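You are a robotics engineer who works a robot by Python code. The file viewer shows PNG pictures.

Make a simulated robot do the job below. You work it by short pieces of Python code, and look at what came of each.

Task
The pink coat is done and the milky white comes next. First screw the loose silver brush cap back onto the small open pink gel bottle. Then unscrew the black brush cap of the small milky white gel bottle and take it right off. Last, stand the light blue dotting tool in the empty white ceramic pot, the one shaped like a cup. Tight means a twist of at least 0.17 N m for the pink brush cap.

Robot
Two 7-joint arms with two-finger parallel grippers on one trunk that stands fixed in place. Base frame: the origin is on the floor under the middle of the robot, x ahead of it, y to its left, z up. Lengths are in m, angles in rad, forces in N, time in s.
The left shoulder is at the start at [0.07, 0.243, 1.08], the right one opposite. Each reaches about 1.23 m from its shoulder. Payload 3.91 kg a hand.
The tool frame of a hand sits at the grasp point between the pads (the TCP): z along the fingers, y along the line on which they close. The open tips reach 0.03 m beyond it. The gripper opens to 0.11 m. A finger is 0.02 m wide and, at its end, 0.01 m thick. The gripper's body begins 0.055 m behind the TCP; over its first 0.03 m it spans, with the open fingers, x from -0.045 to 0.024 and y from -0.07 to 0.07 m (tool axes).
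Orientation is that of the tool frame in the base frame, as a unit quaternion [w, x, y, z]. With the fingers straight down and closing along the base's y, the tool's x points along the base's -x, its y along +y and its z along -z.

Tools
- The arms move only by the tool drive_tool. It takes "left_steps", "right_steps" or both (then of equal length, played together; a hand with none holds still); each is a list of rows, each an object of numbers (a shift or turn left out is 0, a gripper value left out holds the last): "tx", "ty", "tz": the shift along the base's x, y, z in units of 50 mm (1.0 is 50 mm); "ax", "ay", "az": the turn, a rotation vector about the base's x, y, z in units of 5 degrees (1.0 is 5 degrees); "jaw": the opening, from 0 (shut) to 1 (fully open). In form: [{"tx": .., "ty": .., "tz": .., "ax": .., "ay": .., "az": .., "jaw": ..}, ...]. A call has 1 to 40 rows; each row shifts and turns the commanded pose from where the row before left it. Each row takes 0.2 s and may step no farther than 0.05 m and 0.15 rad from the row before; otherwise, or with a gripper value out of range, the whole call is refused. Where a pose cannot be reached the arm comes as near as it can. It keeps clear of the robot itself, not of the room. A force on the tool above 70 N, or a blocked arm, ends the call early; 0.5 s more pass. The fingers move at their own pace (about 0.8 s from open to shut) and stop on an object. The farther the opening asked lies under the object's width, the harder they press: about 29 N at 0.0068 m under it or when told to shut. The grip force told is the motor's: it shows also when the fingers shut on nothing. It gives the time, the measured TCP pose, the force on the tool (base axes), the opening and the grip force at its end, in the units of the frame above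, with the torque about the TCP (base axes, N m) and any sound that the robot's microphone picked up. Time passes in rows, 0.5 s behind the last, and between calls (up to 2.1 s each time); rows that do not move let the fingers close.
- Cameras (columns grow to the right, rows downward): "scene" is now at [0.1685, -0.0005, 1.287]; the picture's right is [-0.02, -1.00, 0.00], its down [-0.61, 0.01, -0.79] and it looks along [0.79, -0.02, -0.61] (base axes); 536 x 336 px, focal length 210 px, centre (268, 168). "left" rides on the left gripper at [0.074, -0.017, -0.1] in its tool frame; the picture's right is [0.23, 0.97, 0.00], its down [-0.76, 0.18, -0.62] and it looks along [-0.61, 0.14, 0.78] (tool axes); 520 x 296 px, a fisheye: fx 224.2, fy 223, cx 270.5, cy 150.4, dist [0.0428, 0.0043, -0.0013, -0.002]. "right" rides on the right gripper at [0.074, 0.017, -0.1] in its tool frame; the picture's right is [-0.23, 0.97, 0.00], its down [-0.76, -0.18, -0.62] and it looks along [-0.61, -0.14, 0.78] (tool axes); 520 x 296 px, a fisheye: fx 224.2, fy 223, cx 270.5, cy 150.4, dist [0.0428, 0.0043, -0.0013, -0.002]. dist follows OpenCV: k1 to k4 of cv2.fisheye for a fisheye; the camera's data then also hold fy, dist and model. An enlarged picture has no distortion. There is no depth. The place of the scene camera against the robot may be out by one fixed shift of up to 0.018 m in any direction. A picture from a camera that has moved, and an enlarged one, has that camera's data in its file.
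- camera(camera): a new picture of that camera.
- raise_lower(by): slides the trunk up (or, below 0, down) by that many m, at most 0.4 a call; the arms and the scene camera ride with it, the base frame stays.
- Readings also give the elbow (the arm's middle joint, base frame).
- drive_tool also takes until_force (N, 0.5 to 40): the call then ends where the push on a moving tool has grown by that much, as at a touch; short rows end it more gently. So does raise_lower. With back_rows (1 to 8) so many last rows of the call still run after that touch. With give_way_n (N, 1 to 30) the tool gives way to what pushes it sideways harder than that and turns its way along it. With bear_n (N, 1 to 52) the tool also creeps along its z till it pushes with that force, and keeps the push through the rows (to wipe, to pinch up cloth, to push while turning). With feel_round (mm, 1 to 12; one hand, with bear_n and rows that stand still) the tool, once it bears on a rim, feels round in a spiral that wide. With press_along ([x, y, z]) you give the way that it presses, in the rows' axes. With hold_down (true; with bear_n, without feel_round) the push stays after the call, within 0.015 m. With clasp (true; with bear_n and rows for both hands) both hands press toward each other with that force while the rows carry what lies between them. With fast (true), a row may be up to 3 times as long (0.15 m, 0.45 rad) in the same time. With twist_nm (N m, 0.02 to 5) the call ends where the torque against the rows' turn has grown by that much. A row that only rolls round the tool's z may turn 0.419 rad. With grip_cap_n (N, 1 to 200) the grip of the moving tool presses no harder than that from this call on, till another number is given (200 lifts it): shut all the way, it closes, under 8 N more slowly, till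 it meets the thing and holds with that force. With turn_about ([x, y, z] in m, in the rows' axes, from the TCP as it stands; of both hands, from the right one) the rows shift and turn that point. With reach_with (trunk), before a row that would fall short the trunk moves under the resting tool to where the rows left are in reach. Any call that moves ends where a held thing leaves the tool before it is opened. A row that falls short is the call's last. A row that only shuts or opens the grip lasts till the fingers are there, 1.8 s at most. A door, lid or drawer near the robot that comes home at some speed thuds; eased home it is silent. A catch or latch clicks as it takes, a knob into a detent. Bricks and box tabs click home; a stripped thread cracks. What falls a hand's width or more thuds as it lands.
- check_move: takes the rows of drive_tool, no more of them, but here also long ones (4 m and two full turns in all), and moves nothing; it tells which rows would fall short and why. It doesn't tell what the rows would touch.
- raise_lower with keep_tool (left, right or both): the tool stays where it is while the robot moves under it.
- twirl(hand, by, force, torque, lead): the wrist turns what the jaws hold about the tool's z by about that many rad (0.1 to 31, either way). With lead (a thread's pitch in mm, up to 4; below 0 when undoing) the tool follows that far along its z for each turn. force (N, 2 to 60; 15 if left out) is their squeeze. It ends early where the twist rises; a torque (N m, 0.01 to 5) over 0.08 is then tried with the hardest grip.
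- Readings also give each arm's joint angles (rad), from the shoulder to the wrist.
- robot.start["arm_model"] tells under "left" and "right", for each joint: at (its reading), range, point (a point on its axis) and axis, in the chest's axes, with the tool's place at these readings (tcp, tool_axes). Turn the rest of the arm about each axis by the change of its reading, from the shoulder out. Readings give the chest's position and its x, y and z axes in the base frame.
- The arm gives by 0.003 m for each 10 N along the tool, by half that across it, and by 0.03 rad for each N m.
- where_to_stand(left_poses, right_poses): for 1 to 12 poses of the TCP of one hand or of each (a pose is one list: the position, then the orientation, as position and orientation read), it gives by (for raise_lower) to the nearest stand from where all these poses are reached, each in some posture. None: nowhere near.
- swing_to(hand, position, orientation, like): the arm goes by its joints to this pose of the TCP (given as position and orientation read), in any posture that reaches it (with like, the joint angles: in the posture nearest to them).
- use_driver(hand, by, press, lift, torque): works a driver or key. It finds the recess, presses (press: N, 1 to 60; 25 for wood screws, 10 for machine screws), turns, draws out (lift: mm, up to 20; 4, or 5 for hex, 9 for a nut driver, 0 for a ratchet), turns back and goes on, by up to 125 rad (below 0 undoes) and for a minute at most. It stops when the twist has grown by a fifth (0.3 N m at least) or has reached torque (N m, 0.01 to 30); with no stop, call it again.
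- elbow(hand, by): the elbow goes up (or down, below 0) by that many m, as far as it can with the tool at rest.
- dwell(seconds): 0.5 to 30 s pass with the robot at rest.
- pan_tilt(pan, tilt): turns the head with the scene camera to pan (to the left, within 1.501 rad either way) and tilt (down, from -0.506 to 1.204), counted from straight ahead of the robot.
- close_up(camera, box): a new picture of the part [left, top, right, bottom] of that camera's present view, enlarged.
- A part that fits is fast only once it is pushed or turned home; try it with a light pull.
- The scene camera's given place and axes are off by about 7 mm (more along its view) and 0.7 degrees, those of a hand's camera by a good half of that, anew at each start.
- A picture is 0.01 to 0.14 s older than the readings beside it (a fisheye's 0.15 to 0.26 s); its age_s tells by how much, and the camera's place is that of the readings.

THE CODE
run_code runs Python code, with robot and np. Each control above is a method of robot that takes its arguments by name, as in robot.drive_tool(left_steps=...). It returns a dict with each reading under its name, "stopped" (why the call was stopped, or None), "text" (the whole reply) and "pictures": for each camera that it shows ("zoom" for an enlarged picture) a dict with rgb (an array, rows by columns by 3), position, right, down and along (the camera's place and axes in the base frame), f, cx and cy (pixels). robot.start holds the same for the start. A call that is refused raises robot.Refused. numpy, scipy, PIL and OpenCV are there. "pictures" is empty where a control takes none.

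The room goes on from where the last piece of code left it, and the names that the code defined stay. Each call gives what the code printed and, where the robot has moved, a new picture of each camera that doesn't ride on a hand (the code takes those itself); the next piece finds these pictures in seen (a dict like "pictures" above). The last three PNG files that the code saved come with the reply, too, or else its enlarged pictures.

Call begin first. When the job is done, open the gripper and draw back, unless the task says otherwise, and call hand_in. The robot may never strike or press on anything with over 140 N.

Request:
begin()

```text
The code runs in /workdir/runs/start0.
time: 0.0
left_position: [0.6528, 0.4667, 1.1172]
left_orientation: [-0.002, 0.0, 1.0, 0.0]
left_force: [-0.2, -0.3, 0.9]
left_torque: [0.02, 0.01, 0.0]
left_opening: 0.1099
left_grasp_force: 0.1
left_joint angles: [1.552, 1.222, -1.079, 1.925, 1.735, -2.012, 0.738]
left_elbow: [0.2836, 0.7403, 1.0933]
right_position: [0.6095, -0.1994, 1.1098]
right_orientation: [-0.001, 0.0, 1.0, -0.001]
right_force: [-0.4, 0.3, -0.3]
right_torque: [0.03, -0.03, 0.01]
right_opening: 0.1098
right_grasp_force: 0.0
right_joint angles: [1.539, 0.85, -1.047, 2.117, -1.321, 2.002, -1.827]
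right_elbow: [0.4512, -0.6304, 1.0845]
trunk travel left (down, up): [-0.525, 0.415]
chest position: [0.0085, 0.0009, 1.0793]
chest axes: [[1.0, 0.0, -0.0083], [0.0, 1.0, -0.0014], [0.0083, 0.0014, 1.0]]
head pan, tilt: [-0.021, 0.644]
at 0 s; pictures: scene
```

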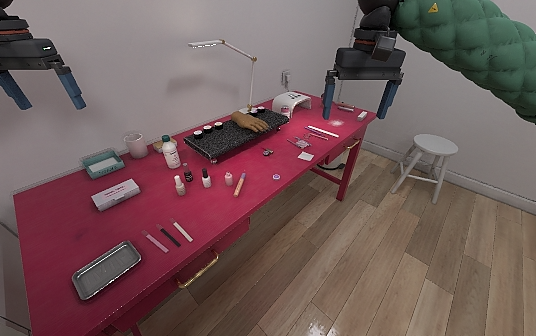

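```python
print(robot.start.keys())
print(robot.start['arm_model'])
p=robot.start['pictures']['scene']
print({k:v for k,v in p.items() if k!='rgb'})
r=robot.close_up(camera='scene',box=[150,130,270,210])
print(r['text'])
r=robot.close_up(camera='scene',box=[70,110,190,190])
r=robot.close_up(camera='scene',box=[250,100,370,180])
```

```text
dict_keys(['stopped', 'text', 'time', 'left_position', 'left_orientation', 'left_force', 'left_torque', 'left_opening', 'left_grasp_force', 'left_joint angles', 'left_elbow', 'right_position', 'right_orientation', 'right_force', 'right_torque', 'right_opening', 'right_grasp_force', 'right_joint angles', 'right_elbow', 'trunk travel left (down, up)', 'chest position', 'chest axes', 'head pan, tilt', 'pictures', 'arm_model'])
{'left': {'at': [1.5516, 1.22191, -1.07792, 1.92562, 1.73486, -2.01167, 0.73827], 'range': [[-1.15192, 2.96706], [-0.40143, 2.56563], [-2.56563, 2.56563], [0.03491, 2.51327], [-2.86234, 2.86234], [-2.00713, 2.00713], [-3.00197, 3.00197]], 'point': [[0.0611, 0.1543, 0.0015], [0.0611, 0.2409, 0.0016], [0.1165, 0.3934, 0.0012], [0.2768, 0.738, 0.0175], [0.4053, 0.6694, 0.093], [0.6301, 0.4625, 0.2409], [0.631, 0.4626, 0.1859]], 'axis': [[0.0, -1.0, -0.0014], [0.0109, -0.0014, 0.9999], [-0.3418, -0.9398, 0.0024], [0.4351, -0.1605, -0.886], [-0.6623, 0.6095, -0.4357], [-0.6728, -0.7397, -0.0121], [-0.0155, -0.0023, 0.9999]], 'slides': [False, False, False, False, False, False, False], 'tcp': [0.6331, 0.4629, 0.0509], 'tool_axes': [[-0.9999, -0.0001, -0.0155], [-0.0001, 1.0, 0.0023], [0.0155, 0.0023, -0.9999]]}, 'right': {'at': [1.53886, 0.8505, -1.04737, 2.11726, -1.32139, 2.00224, -1.82666], 'range': [[-1.15192, 2.96706], [-0.40143, 2.56563], [-2.56563, 2.56563], [0.03491, 2.51327], [-2.86234, 2.86234], [-2.00713, 2.00713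], [-3.00197, 3.00197]], 'point': [[0.0611, -0.1574, 0.001], [0.0611, -0.2441, 0.0009], [0.1681, -0.366, -0.0018], [0.4423, -0.6293, 0.0099], [0.5117, -0.5019, 0.0863], [0.5875, -0.2038, 0.2299], [0.5883, -0.2037, 0.1749]], 'axis': [[0.0, -1.0, -0.0014], [-0.0236, 0.0014, -0.9997], [0.6595, -0.7515, -0.0167], [-0.3551, -0.331, 0.8743], [0.2233, 0.8781, 0.4231], [-0.9673, 0.2531, -0.0147], [0.0156, 0.0016, -0.9999]], 'slides': [False, False, False, False, False, False, False], 'tcp': [0.5905, -0.2035, 0.04], 'tool_axes': [[-0.9999, 0.0001, -0.0156], [0.0001, 1.0, 0.0016], [0.0156, 0.0016, -0.9999]]}}
{'position': array([ 1.685e-01, -5.000e-04,  1.287e+00]), 'right': array([-0.0215, -0.9998,  0.0016]), 'down': array([-0.607 ,  0.0118, -0.7946]), 'along': array([ 0.7944, -0.0181, -0.6071]), 'f': 210.2, 'cx': 268.0, 'cy': 168.0, 'age_s': 0.112}
4.20 times; it has an f, cx and cy of its own
at 0 s; pictures: 002_zoom.png, 003_zoom.png, 004_zoom.png
```

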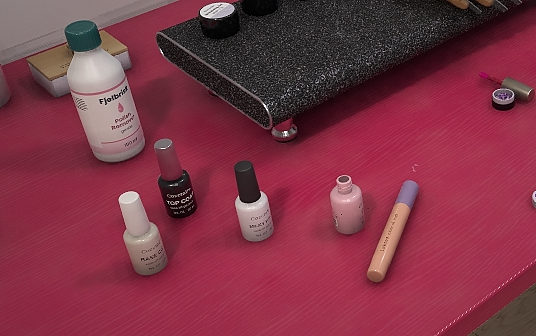

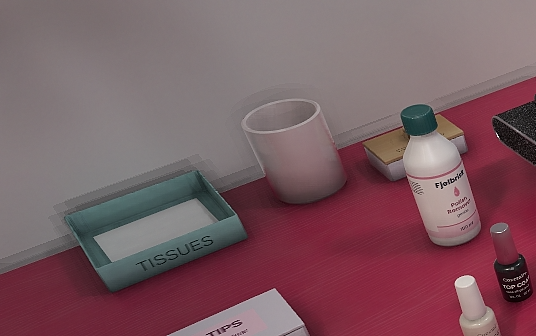

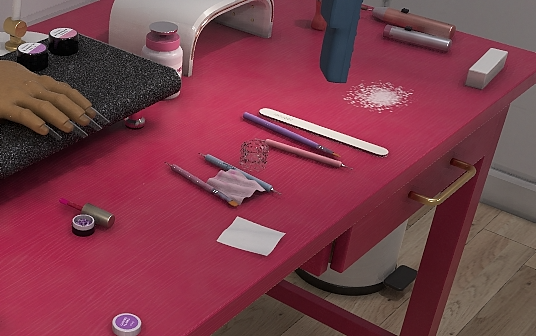

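```python
from PIL import Image
import cv2
def save(p,name,s=1):
    im=Image.fromarray(p['rgb'])
    if s!=1: im=im.resize((int(im.width*s),int(im.height*s)),Image.LANCZOS)
    im.save(name)
def meta(p): return {k:v for k,v in p.items() if k!='rgb'}
z1=robot.close_up(camera='scene',box=[255,135,325,179])['pictures']['zoom']
save(z1,'a.png',2)
L=robot.camera(camera='left')['pictures']['left']; R=robot.camera(camera='right')['pictures']['right']
print(meta(L)); print(meta(R)); print(meta(z1))
save(L,'b.png',2); save(R,'c.png',2)
```

```text
{'position': array([0.5781, 0.4494, 1.2177]), 'right': array([-2.259e-01,  9.741e-01,  8.000e-04]), 'down': array([0.763 , 0.1765, 0.622 ]), 'along': array([ 0.6057,  0.1411, -0.7831]), 'f': 224.2, 'cx': 270.5, 'cy': 150.4, 'fy': 223.0, 'dist': array([ 0.0428,  0.0043, -0.0013, -0.002 ]), 'model': 'fisheye', 'age_s': 0.247}
{'position': array([ 0.5383, -0.1823,  1.2098]), 'right': array([ 0.2271,  0.9739, -0.0023]), 'down': array([ 0.761 , -0.176 ,  0.6244]), 'along': array([ 0.6077, -0.1435, -0.781 ]), 'f': 224.2, 'cx': 270.5, 'cy': 150.4, 'fy': 223.0, 'dist': array([ 0.0428,  0.0043, -0.0013, -0.002 ]), 'model': 'fisheye', 'age_s': 0.243}
{'position': array([ 1.685e-01, -5.000e-04,  1.287e+00]), 'right': array([-0.0215, -0.9998,  0.0016]), 'down': array([-0.607 ,  0.0118, -0.7946]), 'along': array([ 0.7944, -0.0181, -0.6071]), 'f': 1604.8, 'cx': 100.0, 'cy': 252.0, 'age_s': 0.112}
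at 0 s; pictures: a.png, b.png, c.png
```

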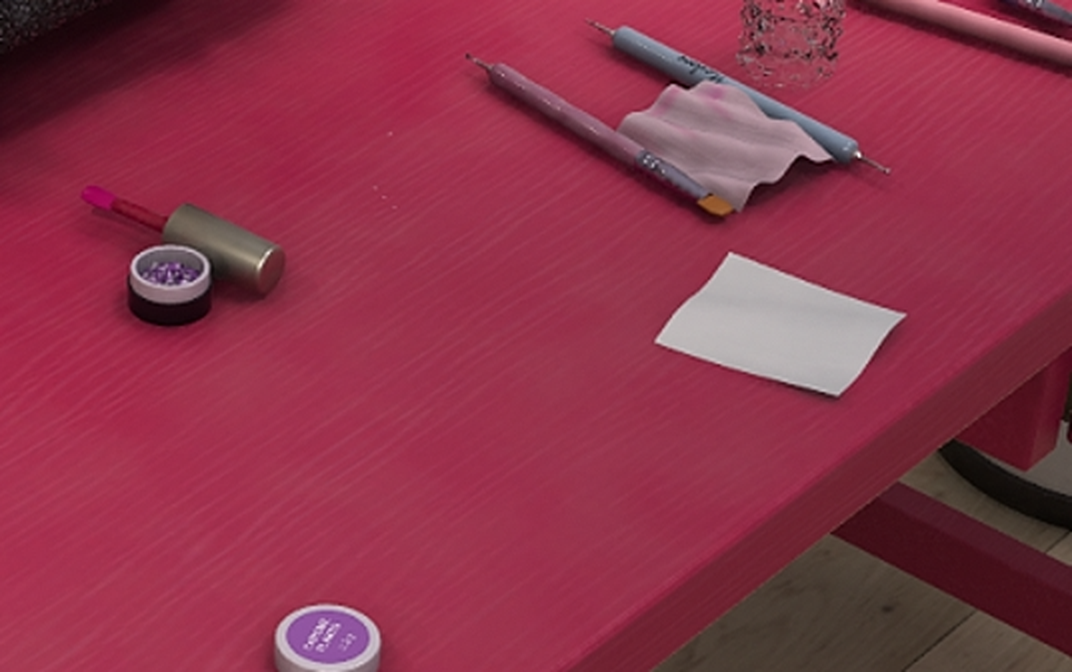

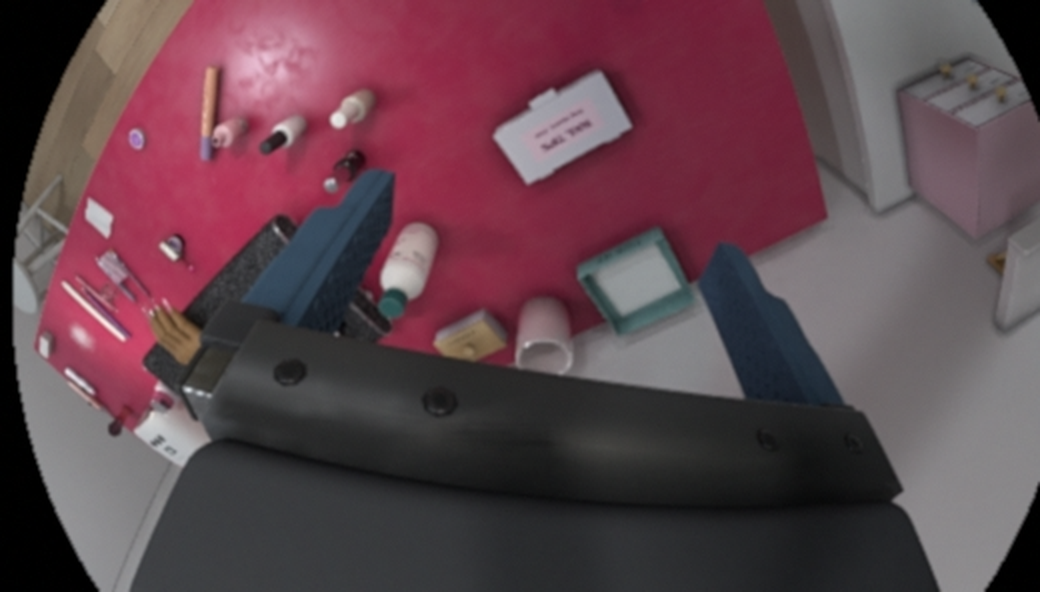

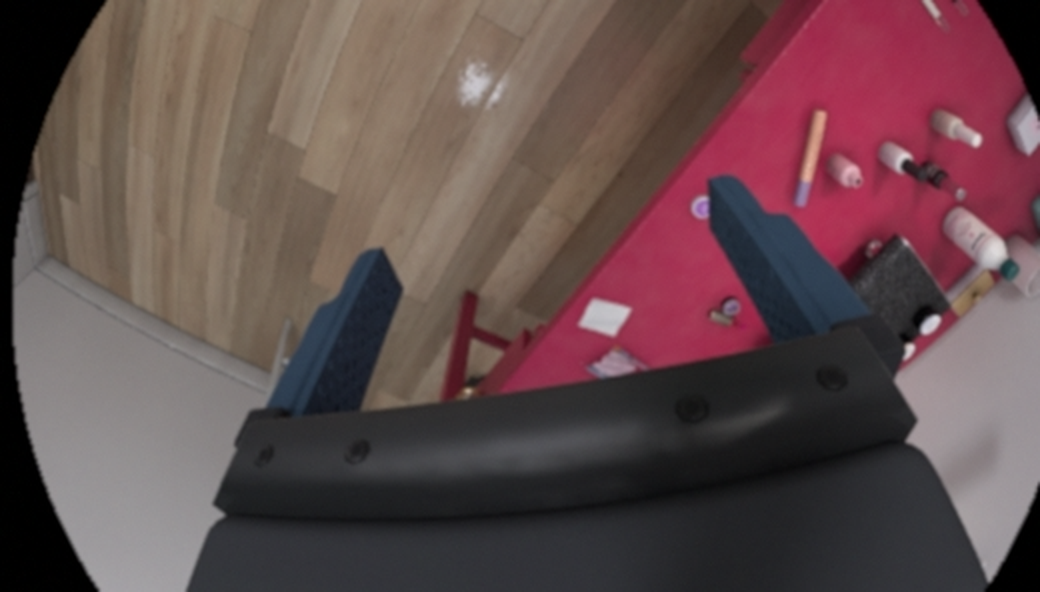

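```python
from scipy.spatial.transform import Rotation as Rot
np.set_printoptions(precision=4,suppress=True,linewidth=150)
def ray(p,u,v):
    x=(u-p['cx'])/p['f']; y=(v-p['cy'])/p.get('fy',p['f'])
    if p.get('model')=='fisheye':
        td=np.hypot(x,y); k=p['dist']; t=td
        for i in range(20):
            t=td/(1+k[0]*t**2+k[1]*t**4+k[2]*t**6+k[3]*t**8)
        s=np.sin(t)/td if td>1e-9 else 1
        d=np.array([x*s,y*s,np.cos(t)])
    else: d=np.array([x,y,1.])
    d=d[0]*np.array(p['right'])+d[1]*np.array(p['down'])+d[2]*np.array(p['along'])
    return np.array(p['position']),d/np.linalg.norm(d)
def proj(p,X):
    d=np.array(X,float)-p['position']; x,y,z=d@p['right'],d@p['down'],d@p['along']
    if p.get('model')=='fisheye':
        r=np.hypot(x,y); t=np.arctan2(r,z); k=p['dist']
        td=t*(1+k[0]*t**2+k[1]*t**4+k[2]*t**6+k[3]*t**8)
        return np.array([p['cx']+p['f']*td*x/r,p['cy']+p['fy']*td*y/r])
    return np.array([p['cx']+p['f']*x/z,p['cy']+p.get('fy',p['f'])*y/z])
def tri(rays):
    A=np.zeros((3,3));b=np.zeros(3)
    for o,d in rays:
        M=np.eye(3)-np.outer(d,d);A+=M;b+=M@o
    X=np.linalg.solve(A,b)
    return X,np.array([np.linalg.norm(np.cross(X-o,d)) for o,d in rays])
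def onz(p,u,v,z):
    o,d=ray(p,u,v); return o+d*(z-o[2])/d[2]
S=robot.start['pictures']['scene']
def zs(u,v,box): 
    s=(box[2]-box[0])/536
    return box[0]+u*s,box[1]+v*s
b1=[150,130,270,210]
for n,s,l,r in [('pinkneck',zs(344,181,b1),(217,140),(857,181)),('milkycap',zs(243,166,b1),(265,149),(925,173)),('basecap',zs(128,198,b1),(337,121),(976,141)),('topcap',zs(163,145,b1),(329,186),(960,194)),('lid',(276,177),(136,139),(702,207)),('wipe',(305.5,156.5),(99,217),(605,316)),('glit',(266,153),(176,243),(730,306))]:
    print(n,*tri([ray(S,*s),ray(L,l[0]/2,l[1]/2),ray(R,r[0]/2,r[1]/2)]))
print('pot',*tri([ray(S,*zs(281,115,[70,110,190,190])),ray(L,545/2,357/2)]))
```

```text
pinkneck [0.7675 0.1302 0.8064] [0.0117 0.0081 0.008 ]
milkycap [0.7575 0.2083 0.8308] [0.0105 0.0055 0.0071]
basecap [0.7216 0.2871 0.8297] [0.0099 0.0066 0.0067]
topcap [0.7904 0.2795 0.8296] [0.0099 0.0062 0.0066]
lid [ 0.7953 -0.0488  0.7572] [0.0055 0.0058 0.004 ]
wipe [ 0.9369 -0.1857  0.754 ] [0.0062 0.0072 0.0025]
glit [ 0.9544 -0.0117  0.7615] [0.0081 0.0074 0.0041]
pot [0.93   0.5316 0.8709] [0.0061 0.0061]
at 0 s; pictures: none, as the robot has not moved
```

```python
state={}
def upd(r):
    for k,v in r.items():
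        if k not in('pictures','text'): state[k]=v
    return r
upd(robot.start)
def q2R(q): return Rot.from_quat([q[1],q[2],q[3],q[0]]).as_matrix()
def R2q(R):
    q=Rot.from_matrix(R).as_quat(); return [float(q[3]),float(q[0]),float(q[1]),float(q[2])]
def pose(h): return np.array(state[h+'_position'],float),q2R(state[h+'_orientation'])
def frame(z,y):
    z=np.array(z,float);z/=np.linalg.norm(z);y=np.array(y,float);y=y-z*(y@z);y/=np.linalg.norm(y)
    return np.column_stack([np.cross(y,z),y,z])
def mkrows(p0,R0,p1,R1,step=0.03,ast=0.11,n=None,jaw=None):
    d=np.array(p1)-p0; rv=Rot.from_matrix(R1@R0.T).as_rotvec()
    if n is None: n=max(1,int(np.ceil(max(np.linalg.norm(d)/step,np.linalg.norm(rv)/ast))))
    t=d/n/0.05; a=np.degrees(rv)/n/5
    row=dict(tx=float(t[0]),ty=float(t[1]),tz=float(t[2]),ax=float(a[0]),ay=float(a[1]),az=float(a[2]))
    if jaw is not None: row['jaw']=float(jaw)
    return [dict(row) for i in range(n)]
def show(h):
    p,R=pose(h)
    print(h,'p',p,'z',R[:,2],'y',R[:,1],'F',state[h+'_force'],'T',state[h+'_torque'],'open',state[h+'_opening'],'g',state[h+'_grasp_force'])
def drive(h,rows,**kw):
    r=upd(robot.drive_tool(**{h+'_steps':rows},**kw))
    if r['stopped']: print('STOPPED',r['stopped'])
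    for l in r['text'].split('\n'):
        if not any(l.startswith(s) for s in('time','left_','right_','trunk','chest','head')): print('  |',l)
    return r
def goto(h,p1=None,R1=None,step=0.03,ast=0.11,jaw=None,n=None,**kw):
    p0,R0=pose(h)
    if p1 is None:p1=p0
    if R1 is None:R1=R0
    rows=mkrows(p0,R0,p1,R1,step,ast,n,jaw)
    for i in range(0,len(rows),40):
        r=drive(h,rows[i:i+40],**kw)
        if r['stopped']:break
    show(h); return r
def check(h,way):
    p0,R0=pose(h); rows=[]
    for p1,R1 in way:
        rows+=mkrows(p0,R0,p1,R1,n=1); p0,R0=np.array(p1),R1
    r=robot.check_move(**{h+'_steps':rows}); print(r['text']); return r
def cam(c): return robot.camera(camera=c)['pictures'][c]
def zoom(c,box): return robot.close_up(camera=c,box=[int(round(b)) for b in box])['pictures']['zoom']
def projN(p,X):
    d=X-p['position']; x,y,z=d@p['right'],d@p['down'],d@p['along']
    if p.get('model')=='fisheye':
        r=np.hypot(x,y)+1e-12; t=np.arctan2(r,z); k=p['dist']
        td=t*(1+k[0]*t**2+k[1]*t**4+k[2]*t**6+k[3]*t**8)
        return p['cx']+p['f']*td*x/r,p['cy']+p['fy']*td*y/r
    return p['cx']+p['f']*x/z,p['cy']+p.get('fy',p['f'])*y/z
def plan(p,xr,yr,z,res,name=None,grid=0.1):
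    xs=np.arange(xr[1],xr[0],-res); ys=np.arange(yr[1],yr[0],-res)
    Y,X=np.meshgrid(ys,xs); u,v=projN(p,np.dstack([X,Y,np.full_like(X,z)]))
    im=cv2.remap(np.ascontiguousarray(p['rgb']),u.astype(np.float32),v.astype(np.float32),cv2.INTER_CUBIC)
    for x in np.arange(np.ceil(xr[0]/grid)*grid,xr[1],grid):
        i=int(round((xr[1]-x)/res)); cv2.putText(im,'%.2f'%x,(0,i-2),0,0.4,(255,255,0))
        for y in np.arange(np.ceil(yr[0]/grid)*grid,yr[1],grid):
            j=int(round((yr[1]-y)/res)); cv2.drawMarker(im,(j,i),(255,255,0),0,7)
    for y in np.arange(np.ceil(yr[0]/grid)*grid,yr[1],grid):
        j=int(round((yr[1]-y)/res)); cv2.putText(im,'%.2f'%y,(j,12),0,0.4,(255,255,0))
    if name: Image.fromarray(im).save(name)
    return im
plan(S,(0.2,1.7),(-0.8,1.0),0.75,0.002,'a.png')
z=zoom('scene',[170,20,330,140]); save(z,'b.png',1.6)
```

```text
at 0 s; pictures: a.png, b.png
```

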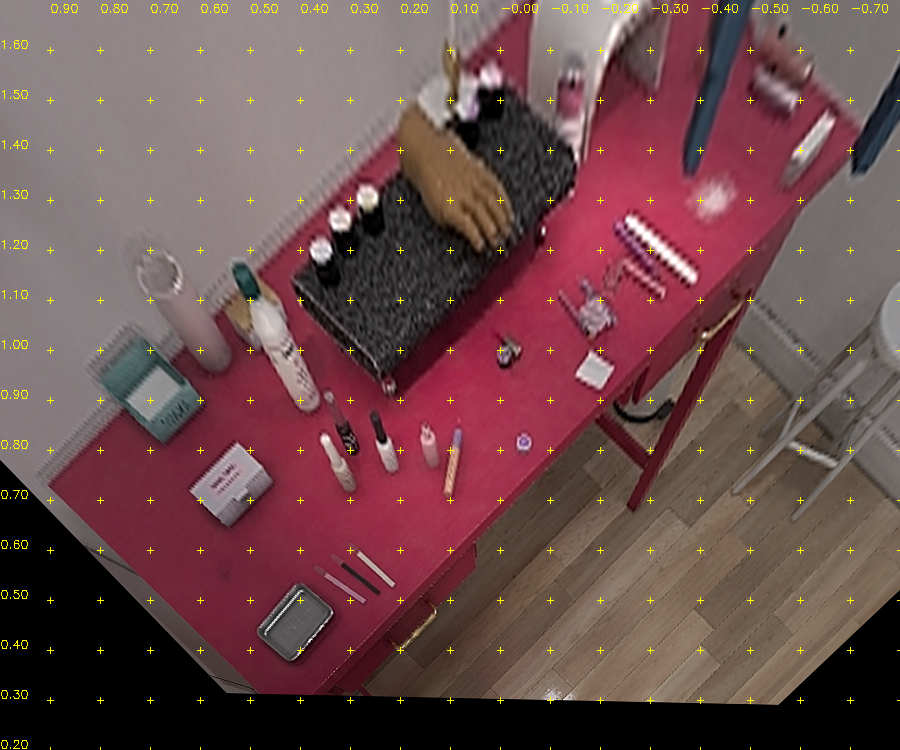

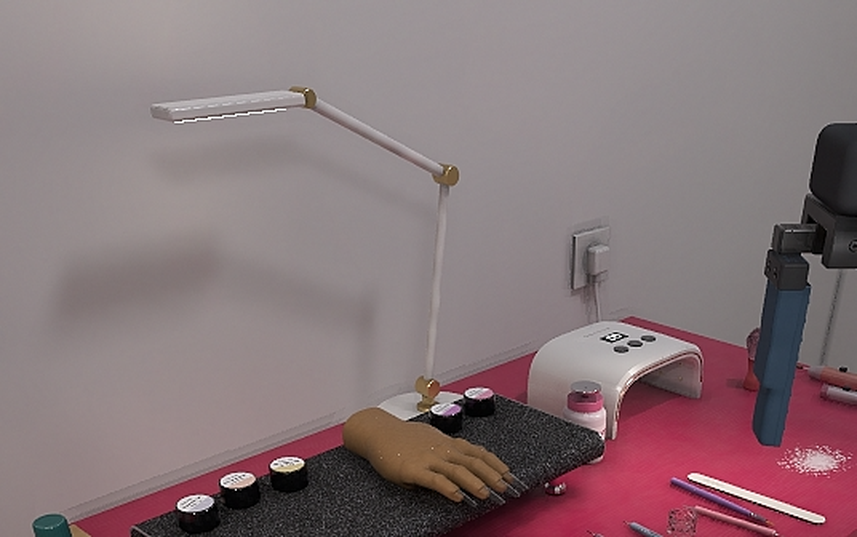

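```python
Rdown=frame([0,0,-1],[0,1,0])
check('right',[([0.93,-0.08,0.95],Rdown)])
check('left',[([0.72,0.27,0.98],Rdown)])
```

```text
every row is in reach
every row is in reach
at 0 s; pictures: scene
```

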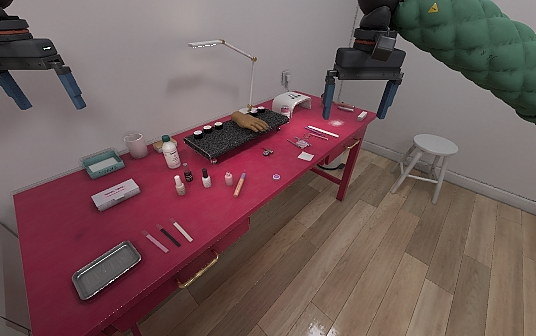

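```python
goto('right',[0.93,-0.08,0.95],Rdown,step=0.04)
goto('left',[0.72,0.27,0.98],Rdown,step=0.04)
R1=cam('right');L1=cam('left')
save(R1,'a.png',2);save(L1,'b.png',2)
print(state)
```

```text
| right joints allow a turn about the tool's z of: [5.236, -0.698]
right p [ 0.9291 -0.084   0.9508] z [-0.002 -0.002 -1.   ] y [-0.     1.    -0.002] F [0.1, -0.6, 0.5] T [0.04, -0.03, -0.01] open 0.1098 g 0.0
  | left joints allow a turn about the tool's z of: [3.84, -1.92]
left p [0.7203 0.267  0.9797] z [ 0.004  0.    -1.   ] y [-0.002  1.    -0.   ] F [-0.3, 0.6, 0.2] T [0.01, 0.02, -0.02] open 0.1099 g 0.1
{'stopped': None, 'time': 5.9, 'left_position': [0.7203, 0.267, 0.9797], 'left_orientation': [0.002, -0.001, 1.0, 0.0], 'left_force': [-0.3, 0.6, 0.2], 'left_torque': [0.01, 0.02, -0.02], 'left_opening': 0.1099, 'left_grasp_force': 0.1, 'left_joint angles': [1.45, 0.934, -1.241, 1.955, 1.578, -1.808, 1.009], 'left_elbow': [0.4183, 0.6585, 1.0579], 'right_position': [0.9289, -0.0838, 0.9509], 'right_orientation': [-0.001, 0.0, 1.0, -0.001], 'right_force': [0.0, -0.4, -0.4], 'right_torque': [-0.02, 0.0, 0.01], 'right_opening': 0.1098, 'right_grasp_force': 0.0, 'right_joint angles': [1.592, 0.452, -1.484, 1.332, -1.583, 1.665, -2.262], 'right_elbow': [0.5712, -0.4448, 1.1033], 'trunk travel left (down, up)': [-0.525, 0.415], 'chest position': [0.011, 0.0014, 1.0886], 'chest axes': [[0.9999, -0.0001, -0.0109], [0.0001, 1.0, -0.0016], [0.0109, 0.0016, 0.9999]], 'head pan, tilt': [-0.021, 0.644], 'arm_model': {'left': {'at': [1.5516, 1.22191, -1.07792, 1.92562, 1.73486, -2.01167, 0.73827], 'range': [[-1.15192, 2.96706], [-0.40143, 2.56563], [-2.56563, 2.56563], [0.03491, 2.51327], [-2.86234, 2.86234], [-2.00713, 2.00713], [-3.00197, 3.00197]], 'point': [[0.0611, 0.1543, 0.0015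], [0.0611, 0.2409, 0.0016], [0.1165, 0.3934, 0.0012], [0.2768, 0.738, 0.0175], [0.4053, 0.6694, 0.093], [0.6301, 0.4625, 0.2409], [0.631, 0.4626, 0.1859]], 'axis': [[0.0, -1.0, -0.0014], [0.0109, -0.0014, 0.9999], [-0.3418, -0.9398, 0.0024], [0.4351, -0.1605, -0.886], [-0.6623, 0.6095, -0.4357], [-0.6728, -0.7397, -0.0121], [-0.0155, -0.0023, 0.9999]], 'slides': [False, False, False, False, False, False, False], 'tcp': [0.6331, 0.4629, 0.0509], 'tool_axes': [[-0.9999, -0.0001, -0.0155], [-0.0001, 1.0, 0.0023], [0.0155, 0.0023, -0.9999]]}, 'right': {'at': [1.53886, 0.8505, -1.04737, 2.11726, -1.32139, 2.00224, -1.82666], 'range': [[-1.15192, 2.96706], [-0.40143, 2.56563], [-2.56563, 2.56563], [0.03491, 2.51327], [-2.86234, 2.86234], [-2.00713, 2.00713], [-3.00197, 3.00197]], 'point': [[0.0611, -0.1574, 0.001], [0.0611, -0.2441, 0.0009], [0.1681, -0.366, -0.0018], [0.4423, -0.6293, 0.0099], [0.5117, -0.5019, 0.0863], [0.5875, -0.2038, 0.2299], [0.5883, -0.2037, 0.1749]], 'axis': [[0.0, -1.0, -0.0014], [-0.0236, 0.0014, -0.9997], [0.6595, -0.7515, -0.0167], [-0.3551, -0.331, 0.8743], [0.2233, 0.8781, 0.4231], [-0.9673, 0.2531, -0.0147], [0.0156, 0.0016, -0.9999]], 'slides': [False, False, False, False, False, False, False], 'tcp': [0.5905, -0.2035, 0.04], 'tool_axes': [[-0.9999, 0.0001, -0.0156], [0.0001, 1.0, 0.0016], [0.0156, 0.0016, -0.9999]]}}, "right joints allow a turn about the tool's z of": [5.236, -0.698], "left joints allow a turn about the tool's z of": [3.84, -1.92]}
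at 6 s; pictures: scene, a.png, b.png
```

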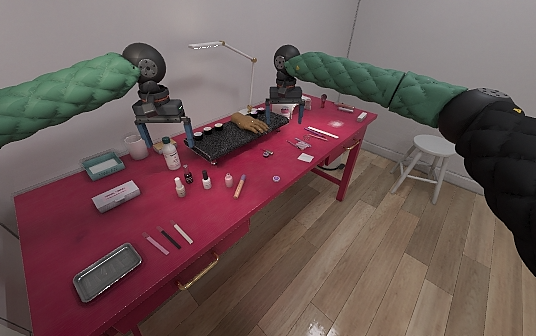

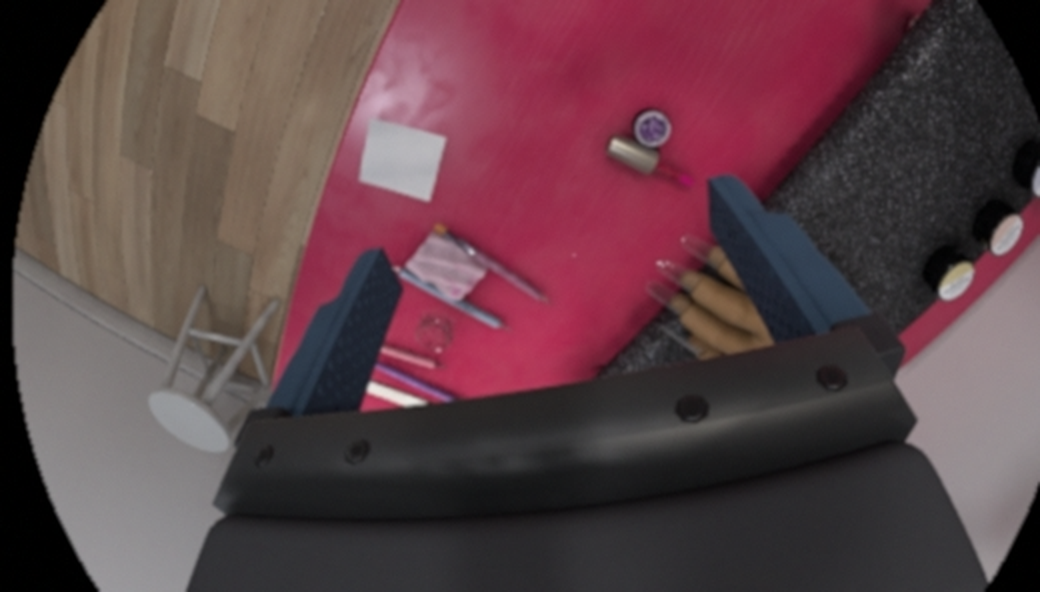

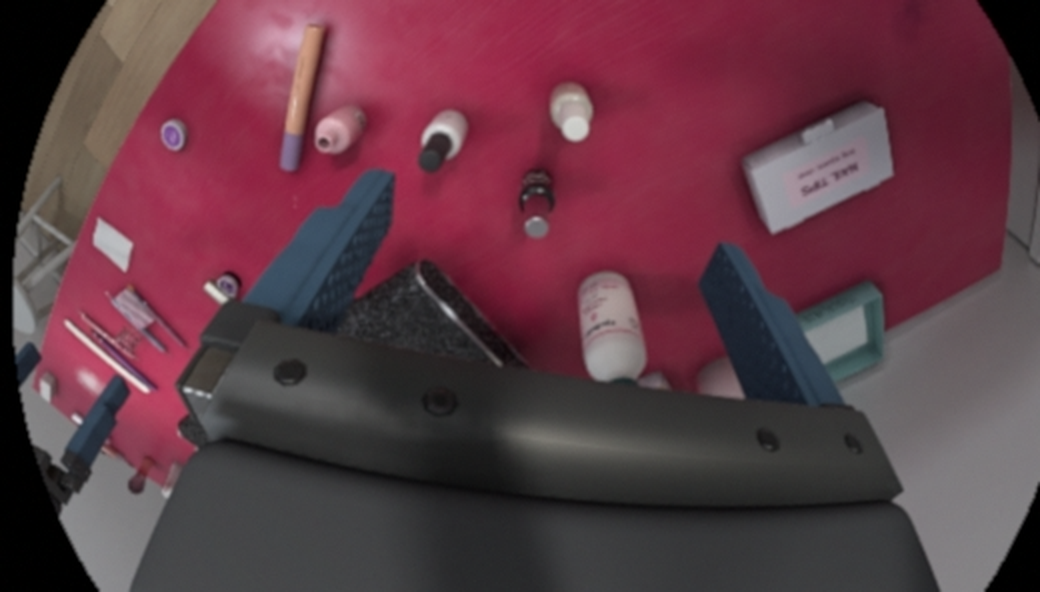

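```python
zA=zoom('right',[285,45,365,105]); save(zA,'a.png',2); print(meta(zA),zA['rgb'].shape)
zB=zoom('right',[170,100,290,200]); save(zB,'b.png',2); print(meta(zB),zB['rgb'].shape)
zC=zoom('left',[130,25,250,100]); save(zC,'c.png',2); print(meta(zC),zC['rgb'].shape)
```

```text
{'position': array([ 0.8575, -0.0679,  1.0514]), 'right': array([ 0.2272,  0.9738, -0.0019]), 'down': array([ 0.7615, -0.1764,  0.6236]), 'along': array([ 0.607 , -0.1432, -0.7817]), 'f': 1262.9, 'cx': -83.3, 'cy': 728.2, 'age_s': 0.219} (520, 520, 3)
{'position': array([ 0.8575, -0.0679,  1.0514]), 'right': array([ 0.2272,  0.9738, -0.0019]), 'down': array([ 0.7615, -0.1764,  0.6236]), 'along': array([ 0.607 , -0.1432, -0.7817]), 'f': 909.0, 'cx': 439.4, 'cy': 261.6, 'age_s': 0.219} (520, 520, 3)
{'position': array([0.6467, 0.2501, 1.0803]), 'right': array([-0.2298,  0.9732, -0.0008]), 'down': array([0.7588, 0.1797, 0.6261]), 'along': array([ 0.6095,  0.1433, -0.7797]), 'f': 742.0, 'cx': 588.7, 'cy': 609.4, 'age_s': 0.256} (520, 520, 3)
at 6 s; pictures: a.png, b.png, c.png
```

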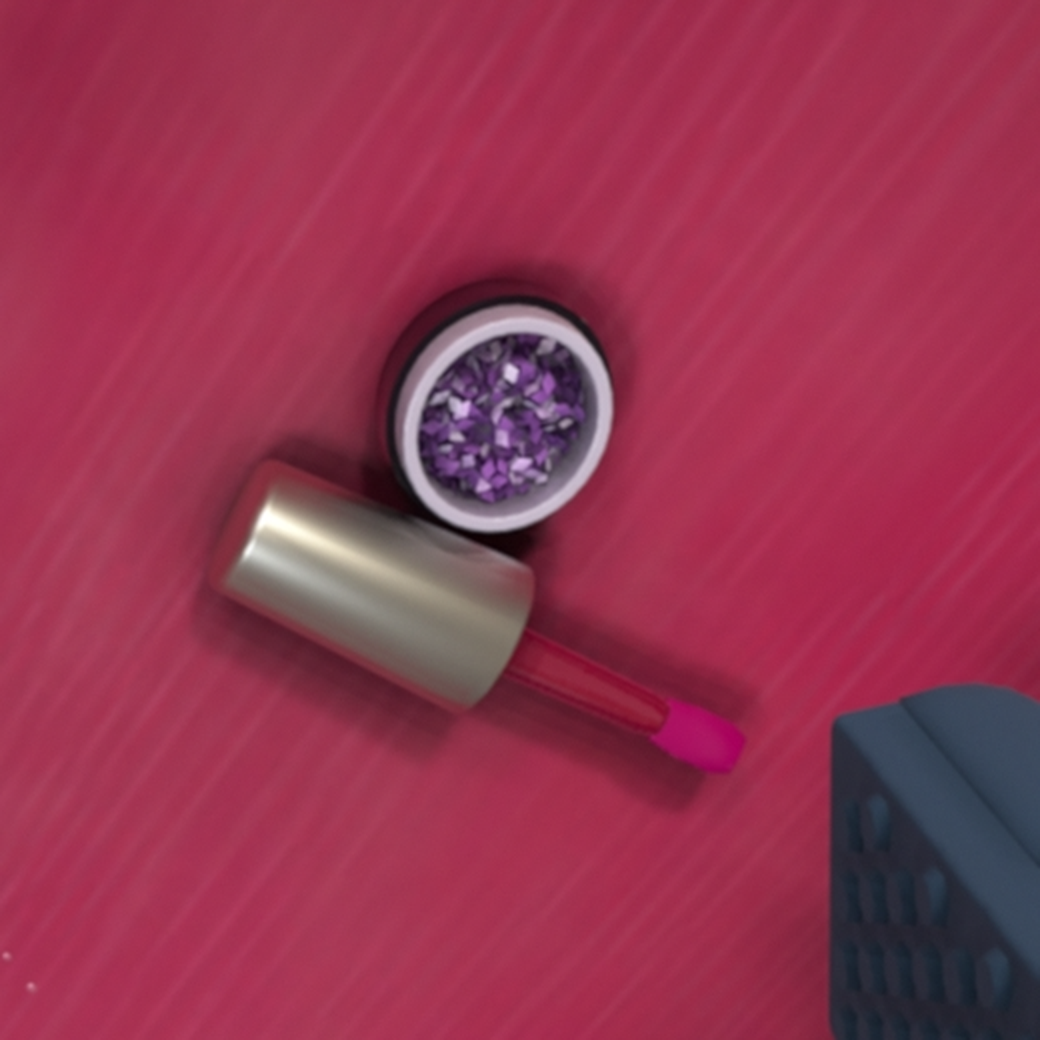

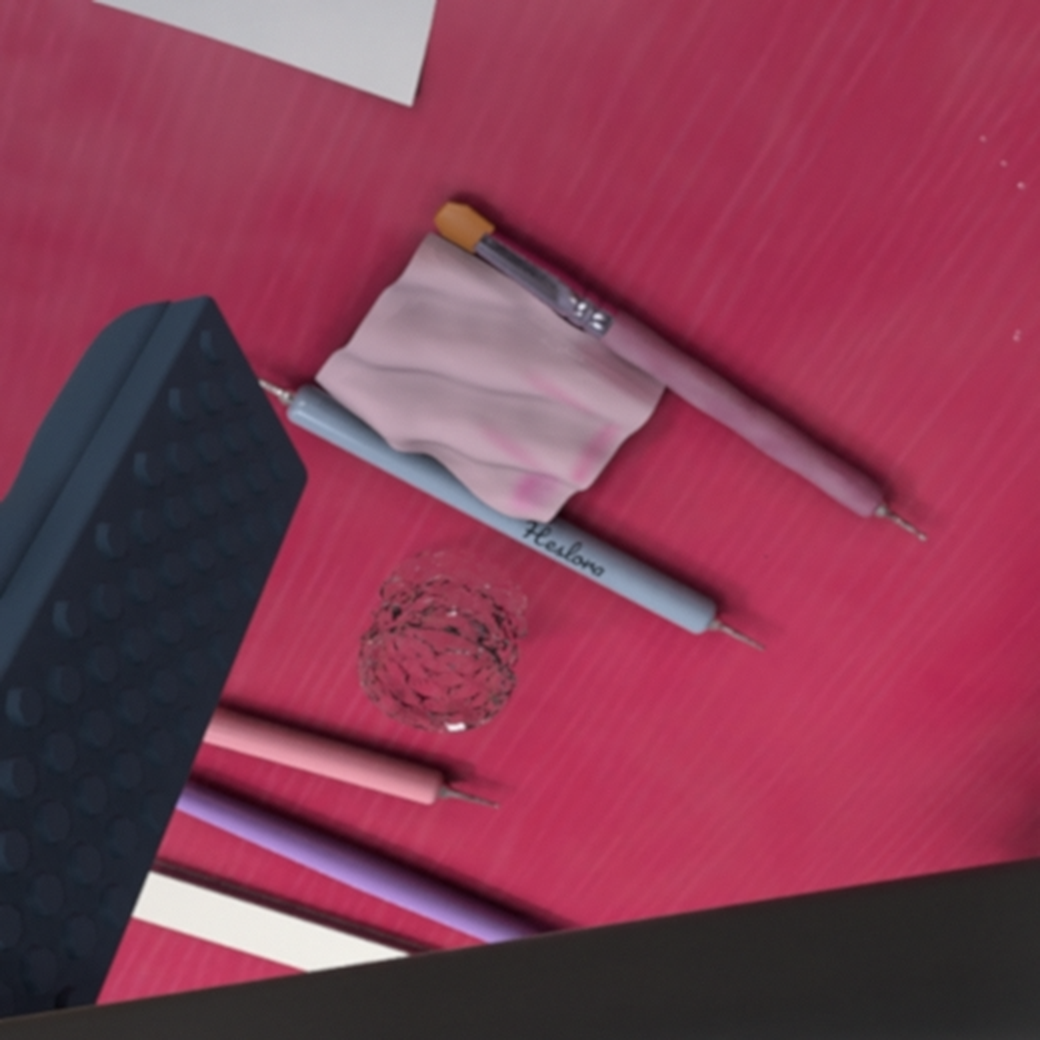

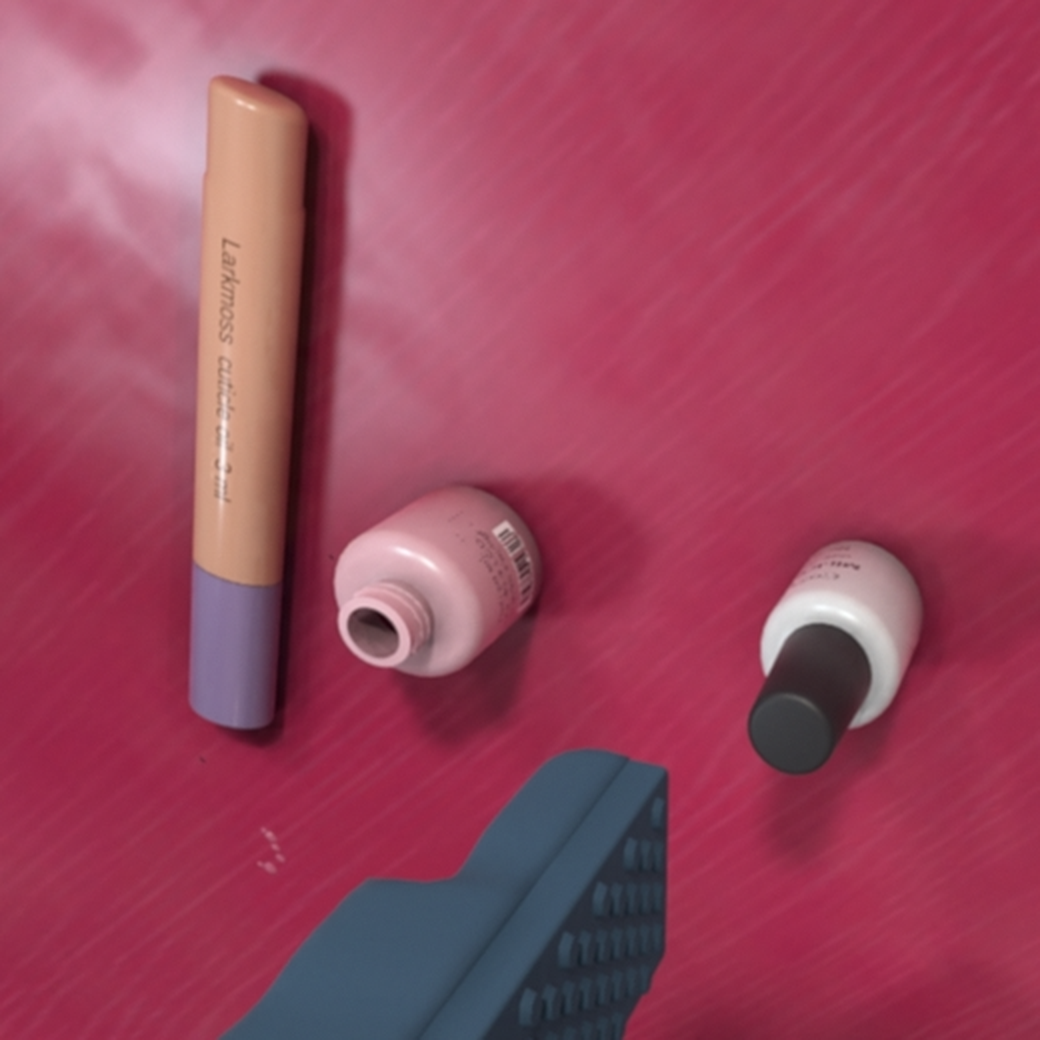

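```python
CAMP={'left':np.array([0.074,-0.017,-0.1]),'right':np.array([0.074,0.017,-0.1])}
def Rz(a): return Rot.from_euler('z',a,degrees=True).as_matrix()
def zoom_at(c,X,size=88,full=None):
    if full is None: full=cam(c)
    u,v=proj(full,X); H,W=full['rgb'].shape[:2]
    if not(0<u<W and 0<v<H): return None
    hw=size/2; hh=hw if c!='scene' else hw*336/536
    u=min(max(u,hw),W-hw); v=min(max(v,hh),H-hh)
    z=zoom(c,[u-hw,v-hh,u+hw,v+hh]); z['cam']=c
    if c!='scene': z['tcp']=pose(c)
    return z
views={'right':[],'left':[]}
def shoot(c,targets,size=100):
    f=cam(c); zs_=[zoom_at(c,X,size,f) for X in targets]
    f['tcp']=pose(c); f['cam']=c
    v={'full':f,'z':[z for z in zs_ if z is not None],'tcp':pose(c)}
    views[c].append(v); return v
TR=[[0.965,-0.015,0.76],[1.05,-0.165,0.755],[0.94,-0.18,0.75]]
shoot('right',TR)
W=[([0.93,-0.04,0.93],Rz(-60)@Rdown),([0.97,-0.12,0.95],Rz(-120)@Rdown),([0.97,-0.08,0.96],Rz(-175)@Rdown)]
check('right',W)
```

```text
every row is in reach
at 6 s; pictures: scene, 021_zoom.png, 022_zoom.png, 023_zoom.png
```

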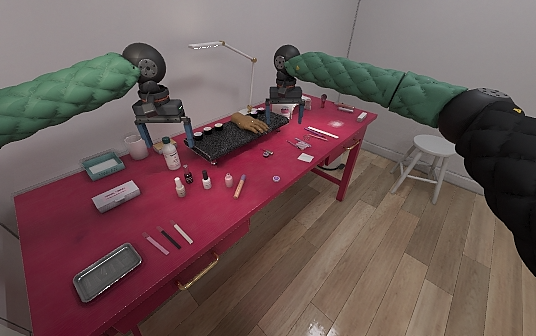

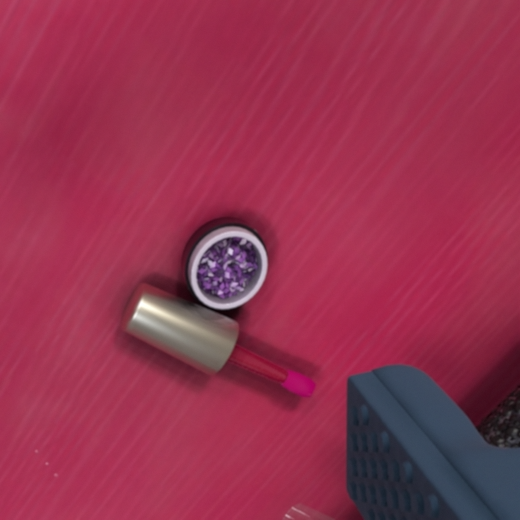

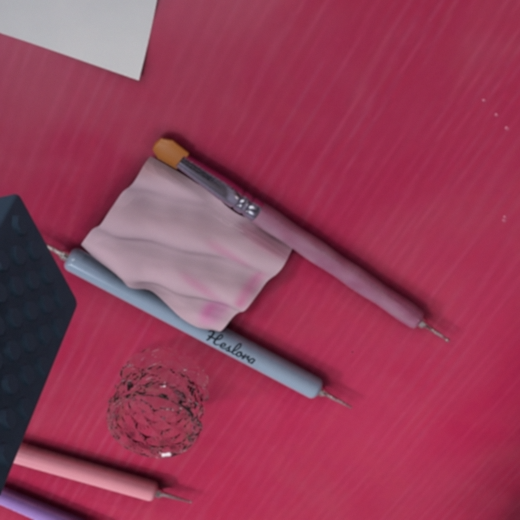

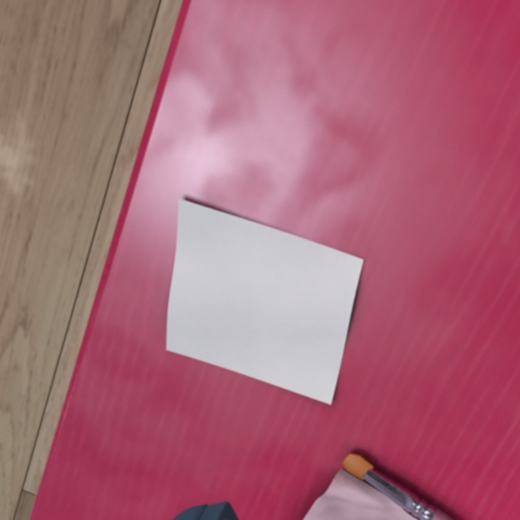

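```python
for p,R in W:
    goto('right',p,R,step=0.04,ast=0.14)
    shoot('right',TR)
def sheet(ims,name,cols=3):
    ims=[i['rgb'] if isinstance(i,dict) else i for i in ims]
    h=max(i.shape[0] for i in ims);w=max(i.shape[1] for i in ims);rows=(len(ims)+cols-1)//cols
    o=np.zeros((rows*h,cols*w,3),np.uint8)
    for k,i in enumerate(ims): o[k//cols*h:k//cols*h+i.shape[0],k%cols*w:k%cols*w+i.shape[1]]=i
    Image.fromarray(o).save(name)
sheet([z for v in views['right'][1:] for z in v['z']],'a.png')
```

```text
| right joints allow a turn about the tool's z of: [4.189, -1.745]
right p [ 0.9312 -0.0374  0.9293] z [ 0.0032 -0.0065 -1.    ] y [ 0.8683  0.4961 -0.0004] F [0.6, -0.3, 0.3] T [-0.04, 0.01, -0.02] open 0.1098 g 0.0
  | right joints allow a turn about the tool's z of: [3.316, -2.618]
right p [ 0.9677 -0.1215  0.9514] z [ 0.0072 -0.0004 -1.    ] y [ 0.8682 -0.4961  0.0065] F [0.2, -0.5, 0.3] T [-0.04, 0.01, 0.01] open 0.1098 g 0.0
  | right joints allow a turn about the tool's z of: [2.269, -3.665]
right p [ 0.9688 -0.0801  0.9575] z [-0.002  -0.0001 -1.    ] y [ 0.0899 -0.996  -0.0001] F [0.0, 0.3, -0.3] T [0.0, -0.01, 0.01] open 0.1098 g 0.1
at 12 s; pictures: scene, a.png
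```

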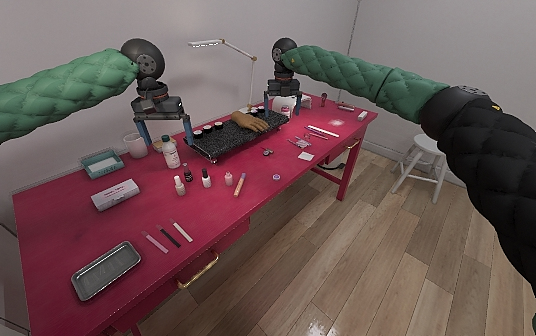

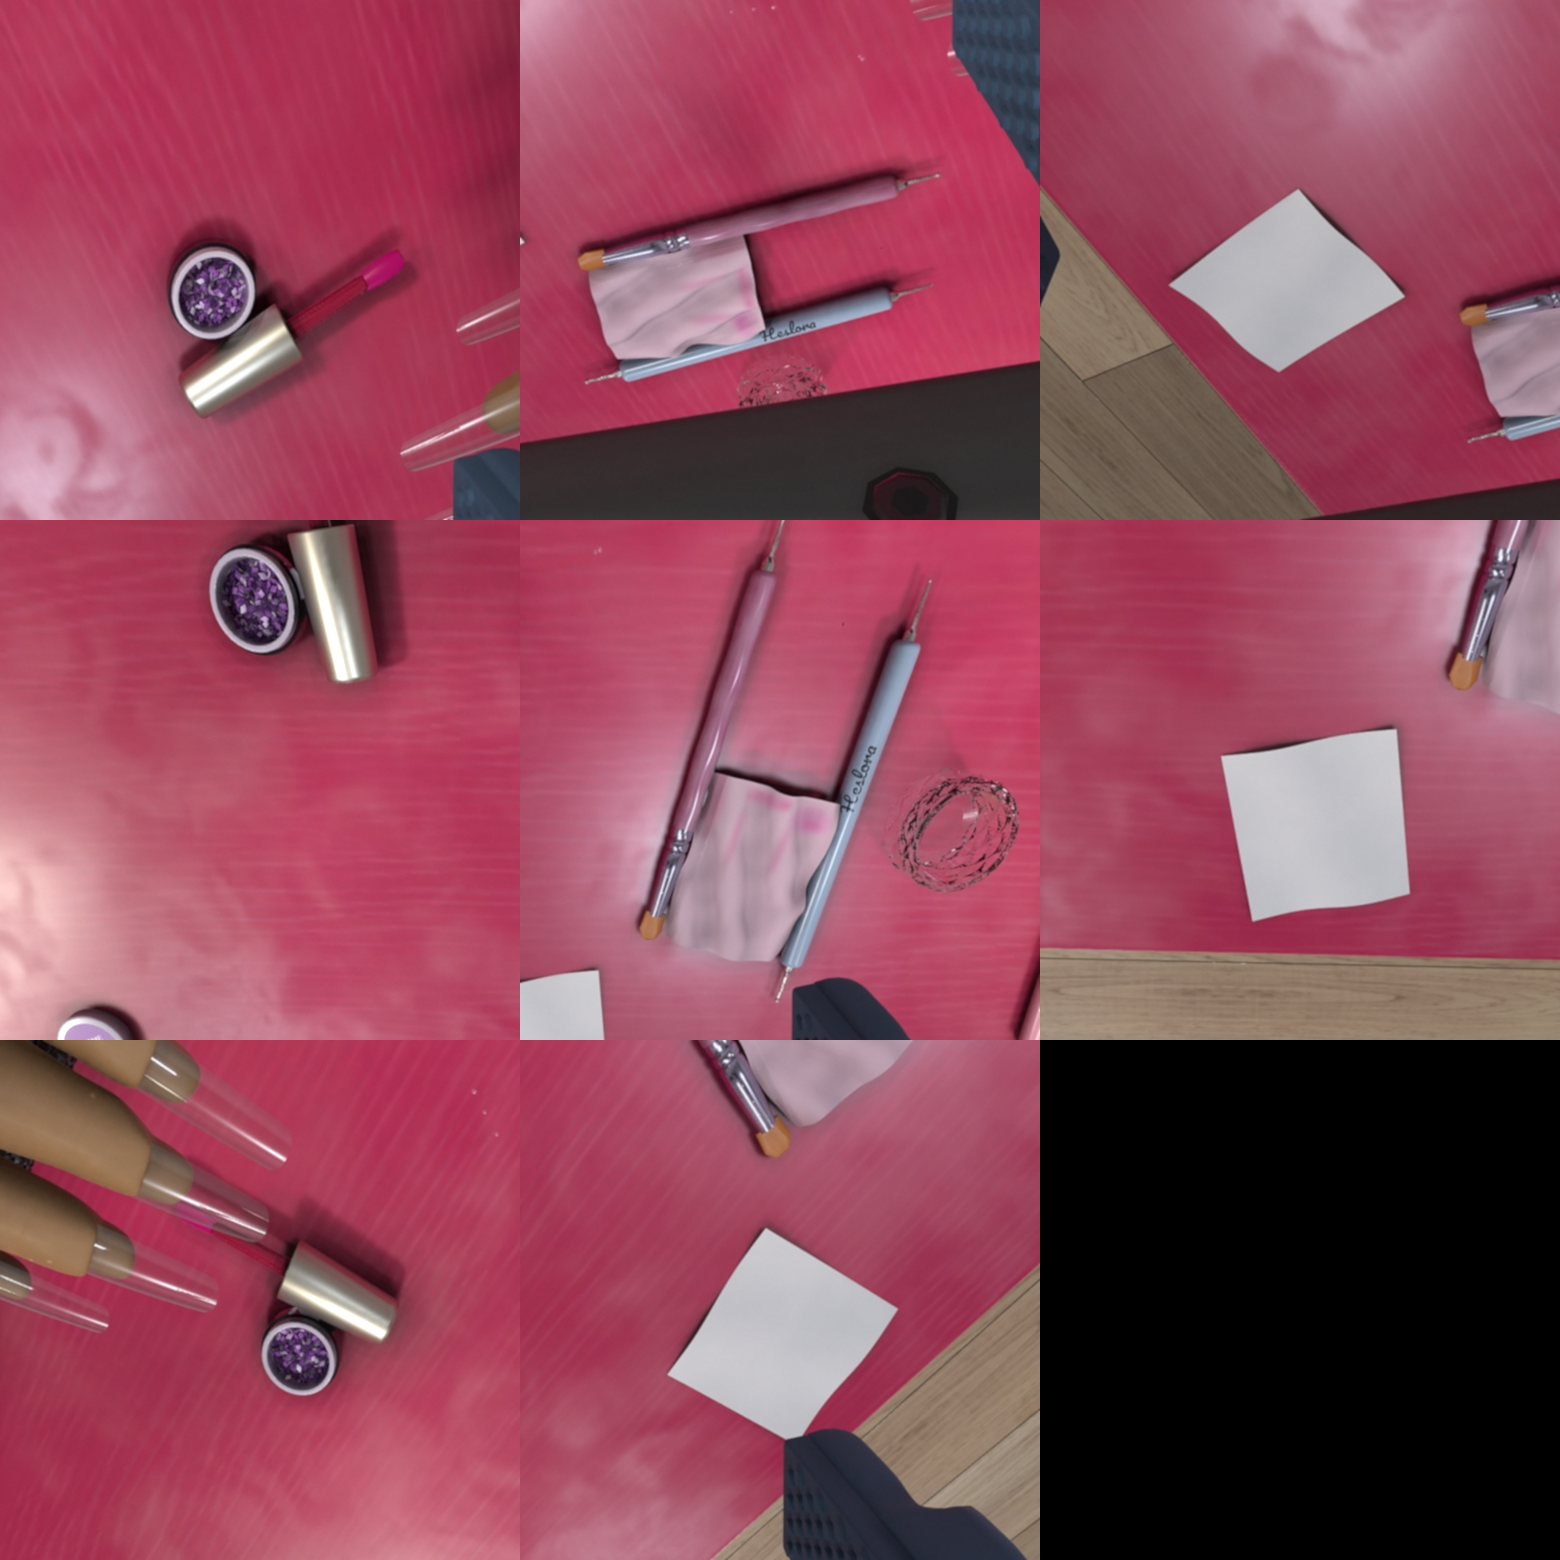

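```python
def tilt_frame(az,pitch,camup=True):
    # fingers point along azimuth az (deg), pitch deg below horizontal
    a=np.array([np.cos(np.radians(az)),np.sin(np.radians(az)),0]); 
    z=a*np.cos(np.radians(pitch))+np.array([0,0,-1])*np.sin(np.radians(pitch))
    y=np.cross([0,0,1],a)
    if camup: y=-y
    return frame(z,y)
print(tilt_frame(55,40))
W=[([0.90,-0.12,0.93],tilt_frame(20,60)),([0.87,-0.17,0.88],tilt_frame(55,35))]
check('right',W)
```

```text
[[ 0.3687  0.8192  0.4394]
 [ 0.5265 -0.5736  0.6275]
 [ 0.766  -0.     -0.6428]]
every row is in reach
at 12 s; pictures: scene
```

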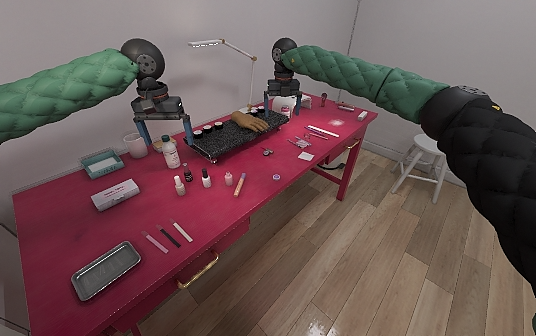

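```python
for p,R in W:
    goto('right',p,R,step=0.04,ast=0.12)
    shoot('right',TR)
sheet([z for v in views['right'][4:] for z in v['z']],'a.png')
print(state['right_elbow'],state['right_joint angles'])
```

```text
| right joints allow a turn about the tool's z of: [2.967, -3.665]
right p [ 0.8972 -0.1202  0.9321] z [ 0.4707  0.1758 -0.8646] y [ 0.3453 -0.9385 -0.0029] F [0.8, 0.3, -0.1] T [-0.03, 0.01, -0.01] open 0.1098 g 0.0
  | right joints allow a turn about the tool's z of: [3.142, -2.793]
right p [ 0.8724 -0.1683  0.8789] z [ 0.4693  0.6673 -0.5783] y [ 0.8158 -0.5783 -0.0052] F [0.0, 0.2, 0.8] T [-0.02, 0.02, 0.02] open 0.1098 g 0.0
[0.4173, -0.6495, 0.9892] [1.297, 0.911, -1.36, 1.785, -1.6, 0.644, -0.168]
at 16 s; pictures: scene, a.png
```

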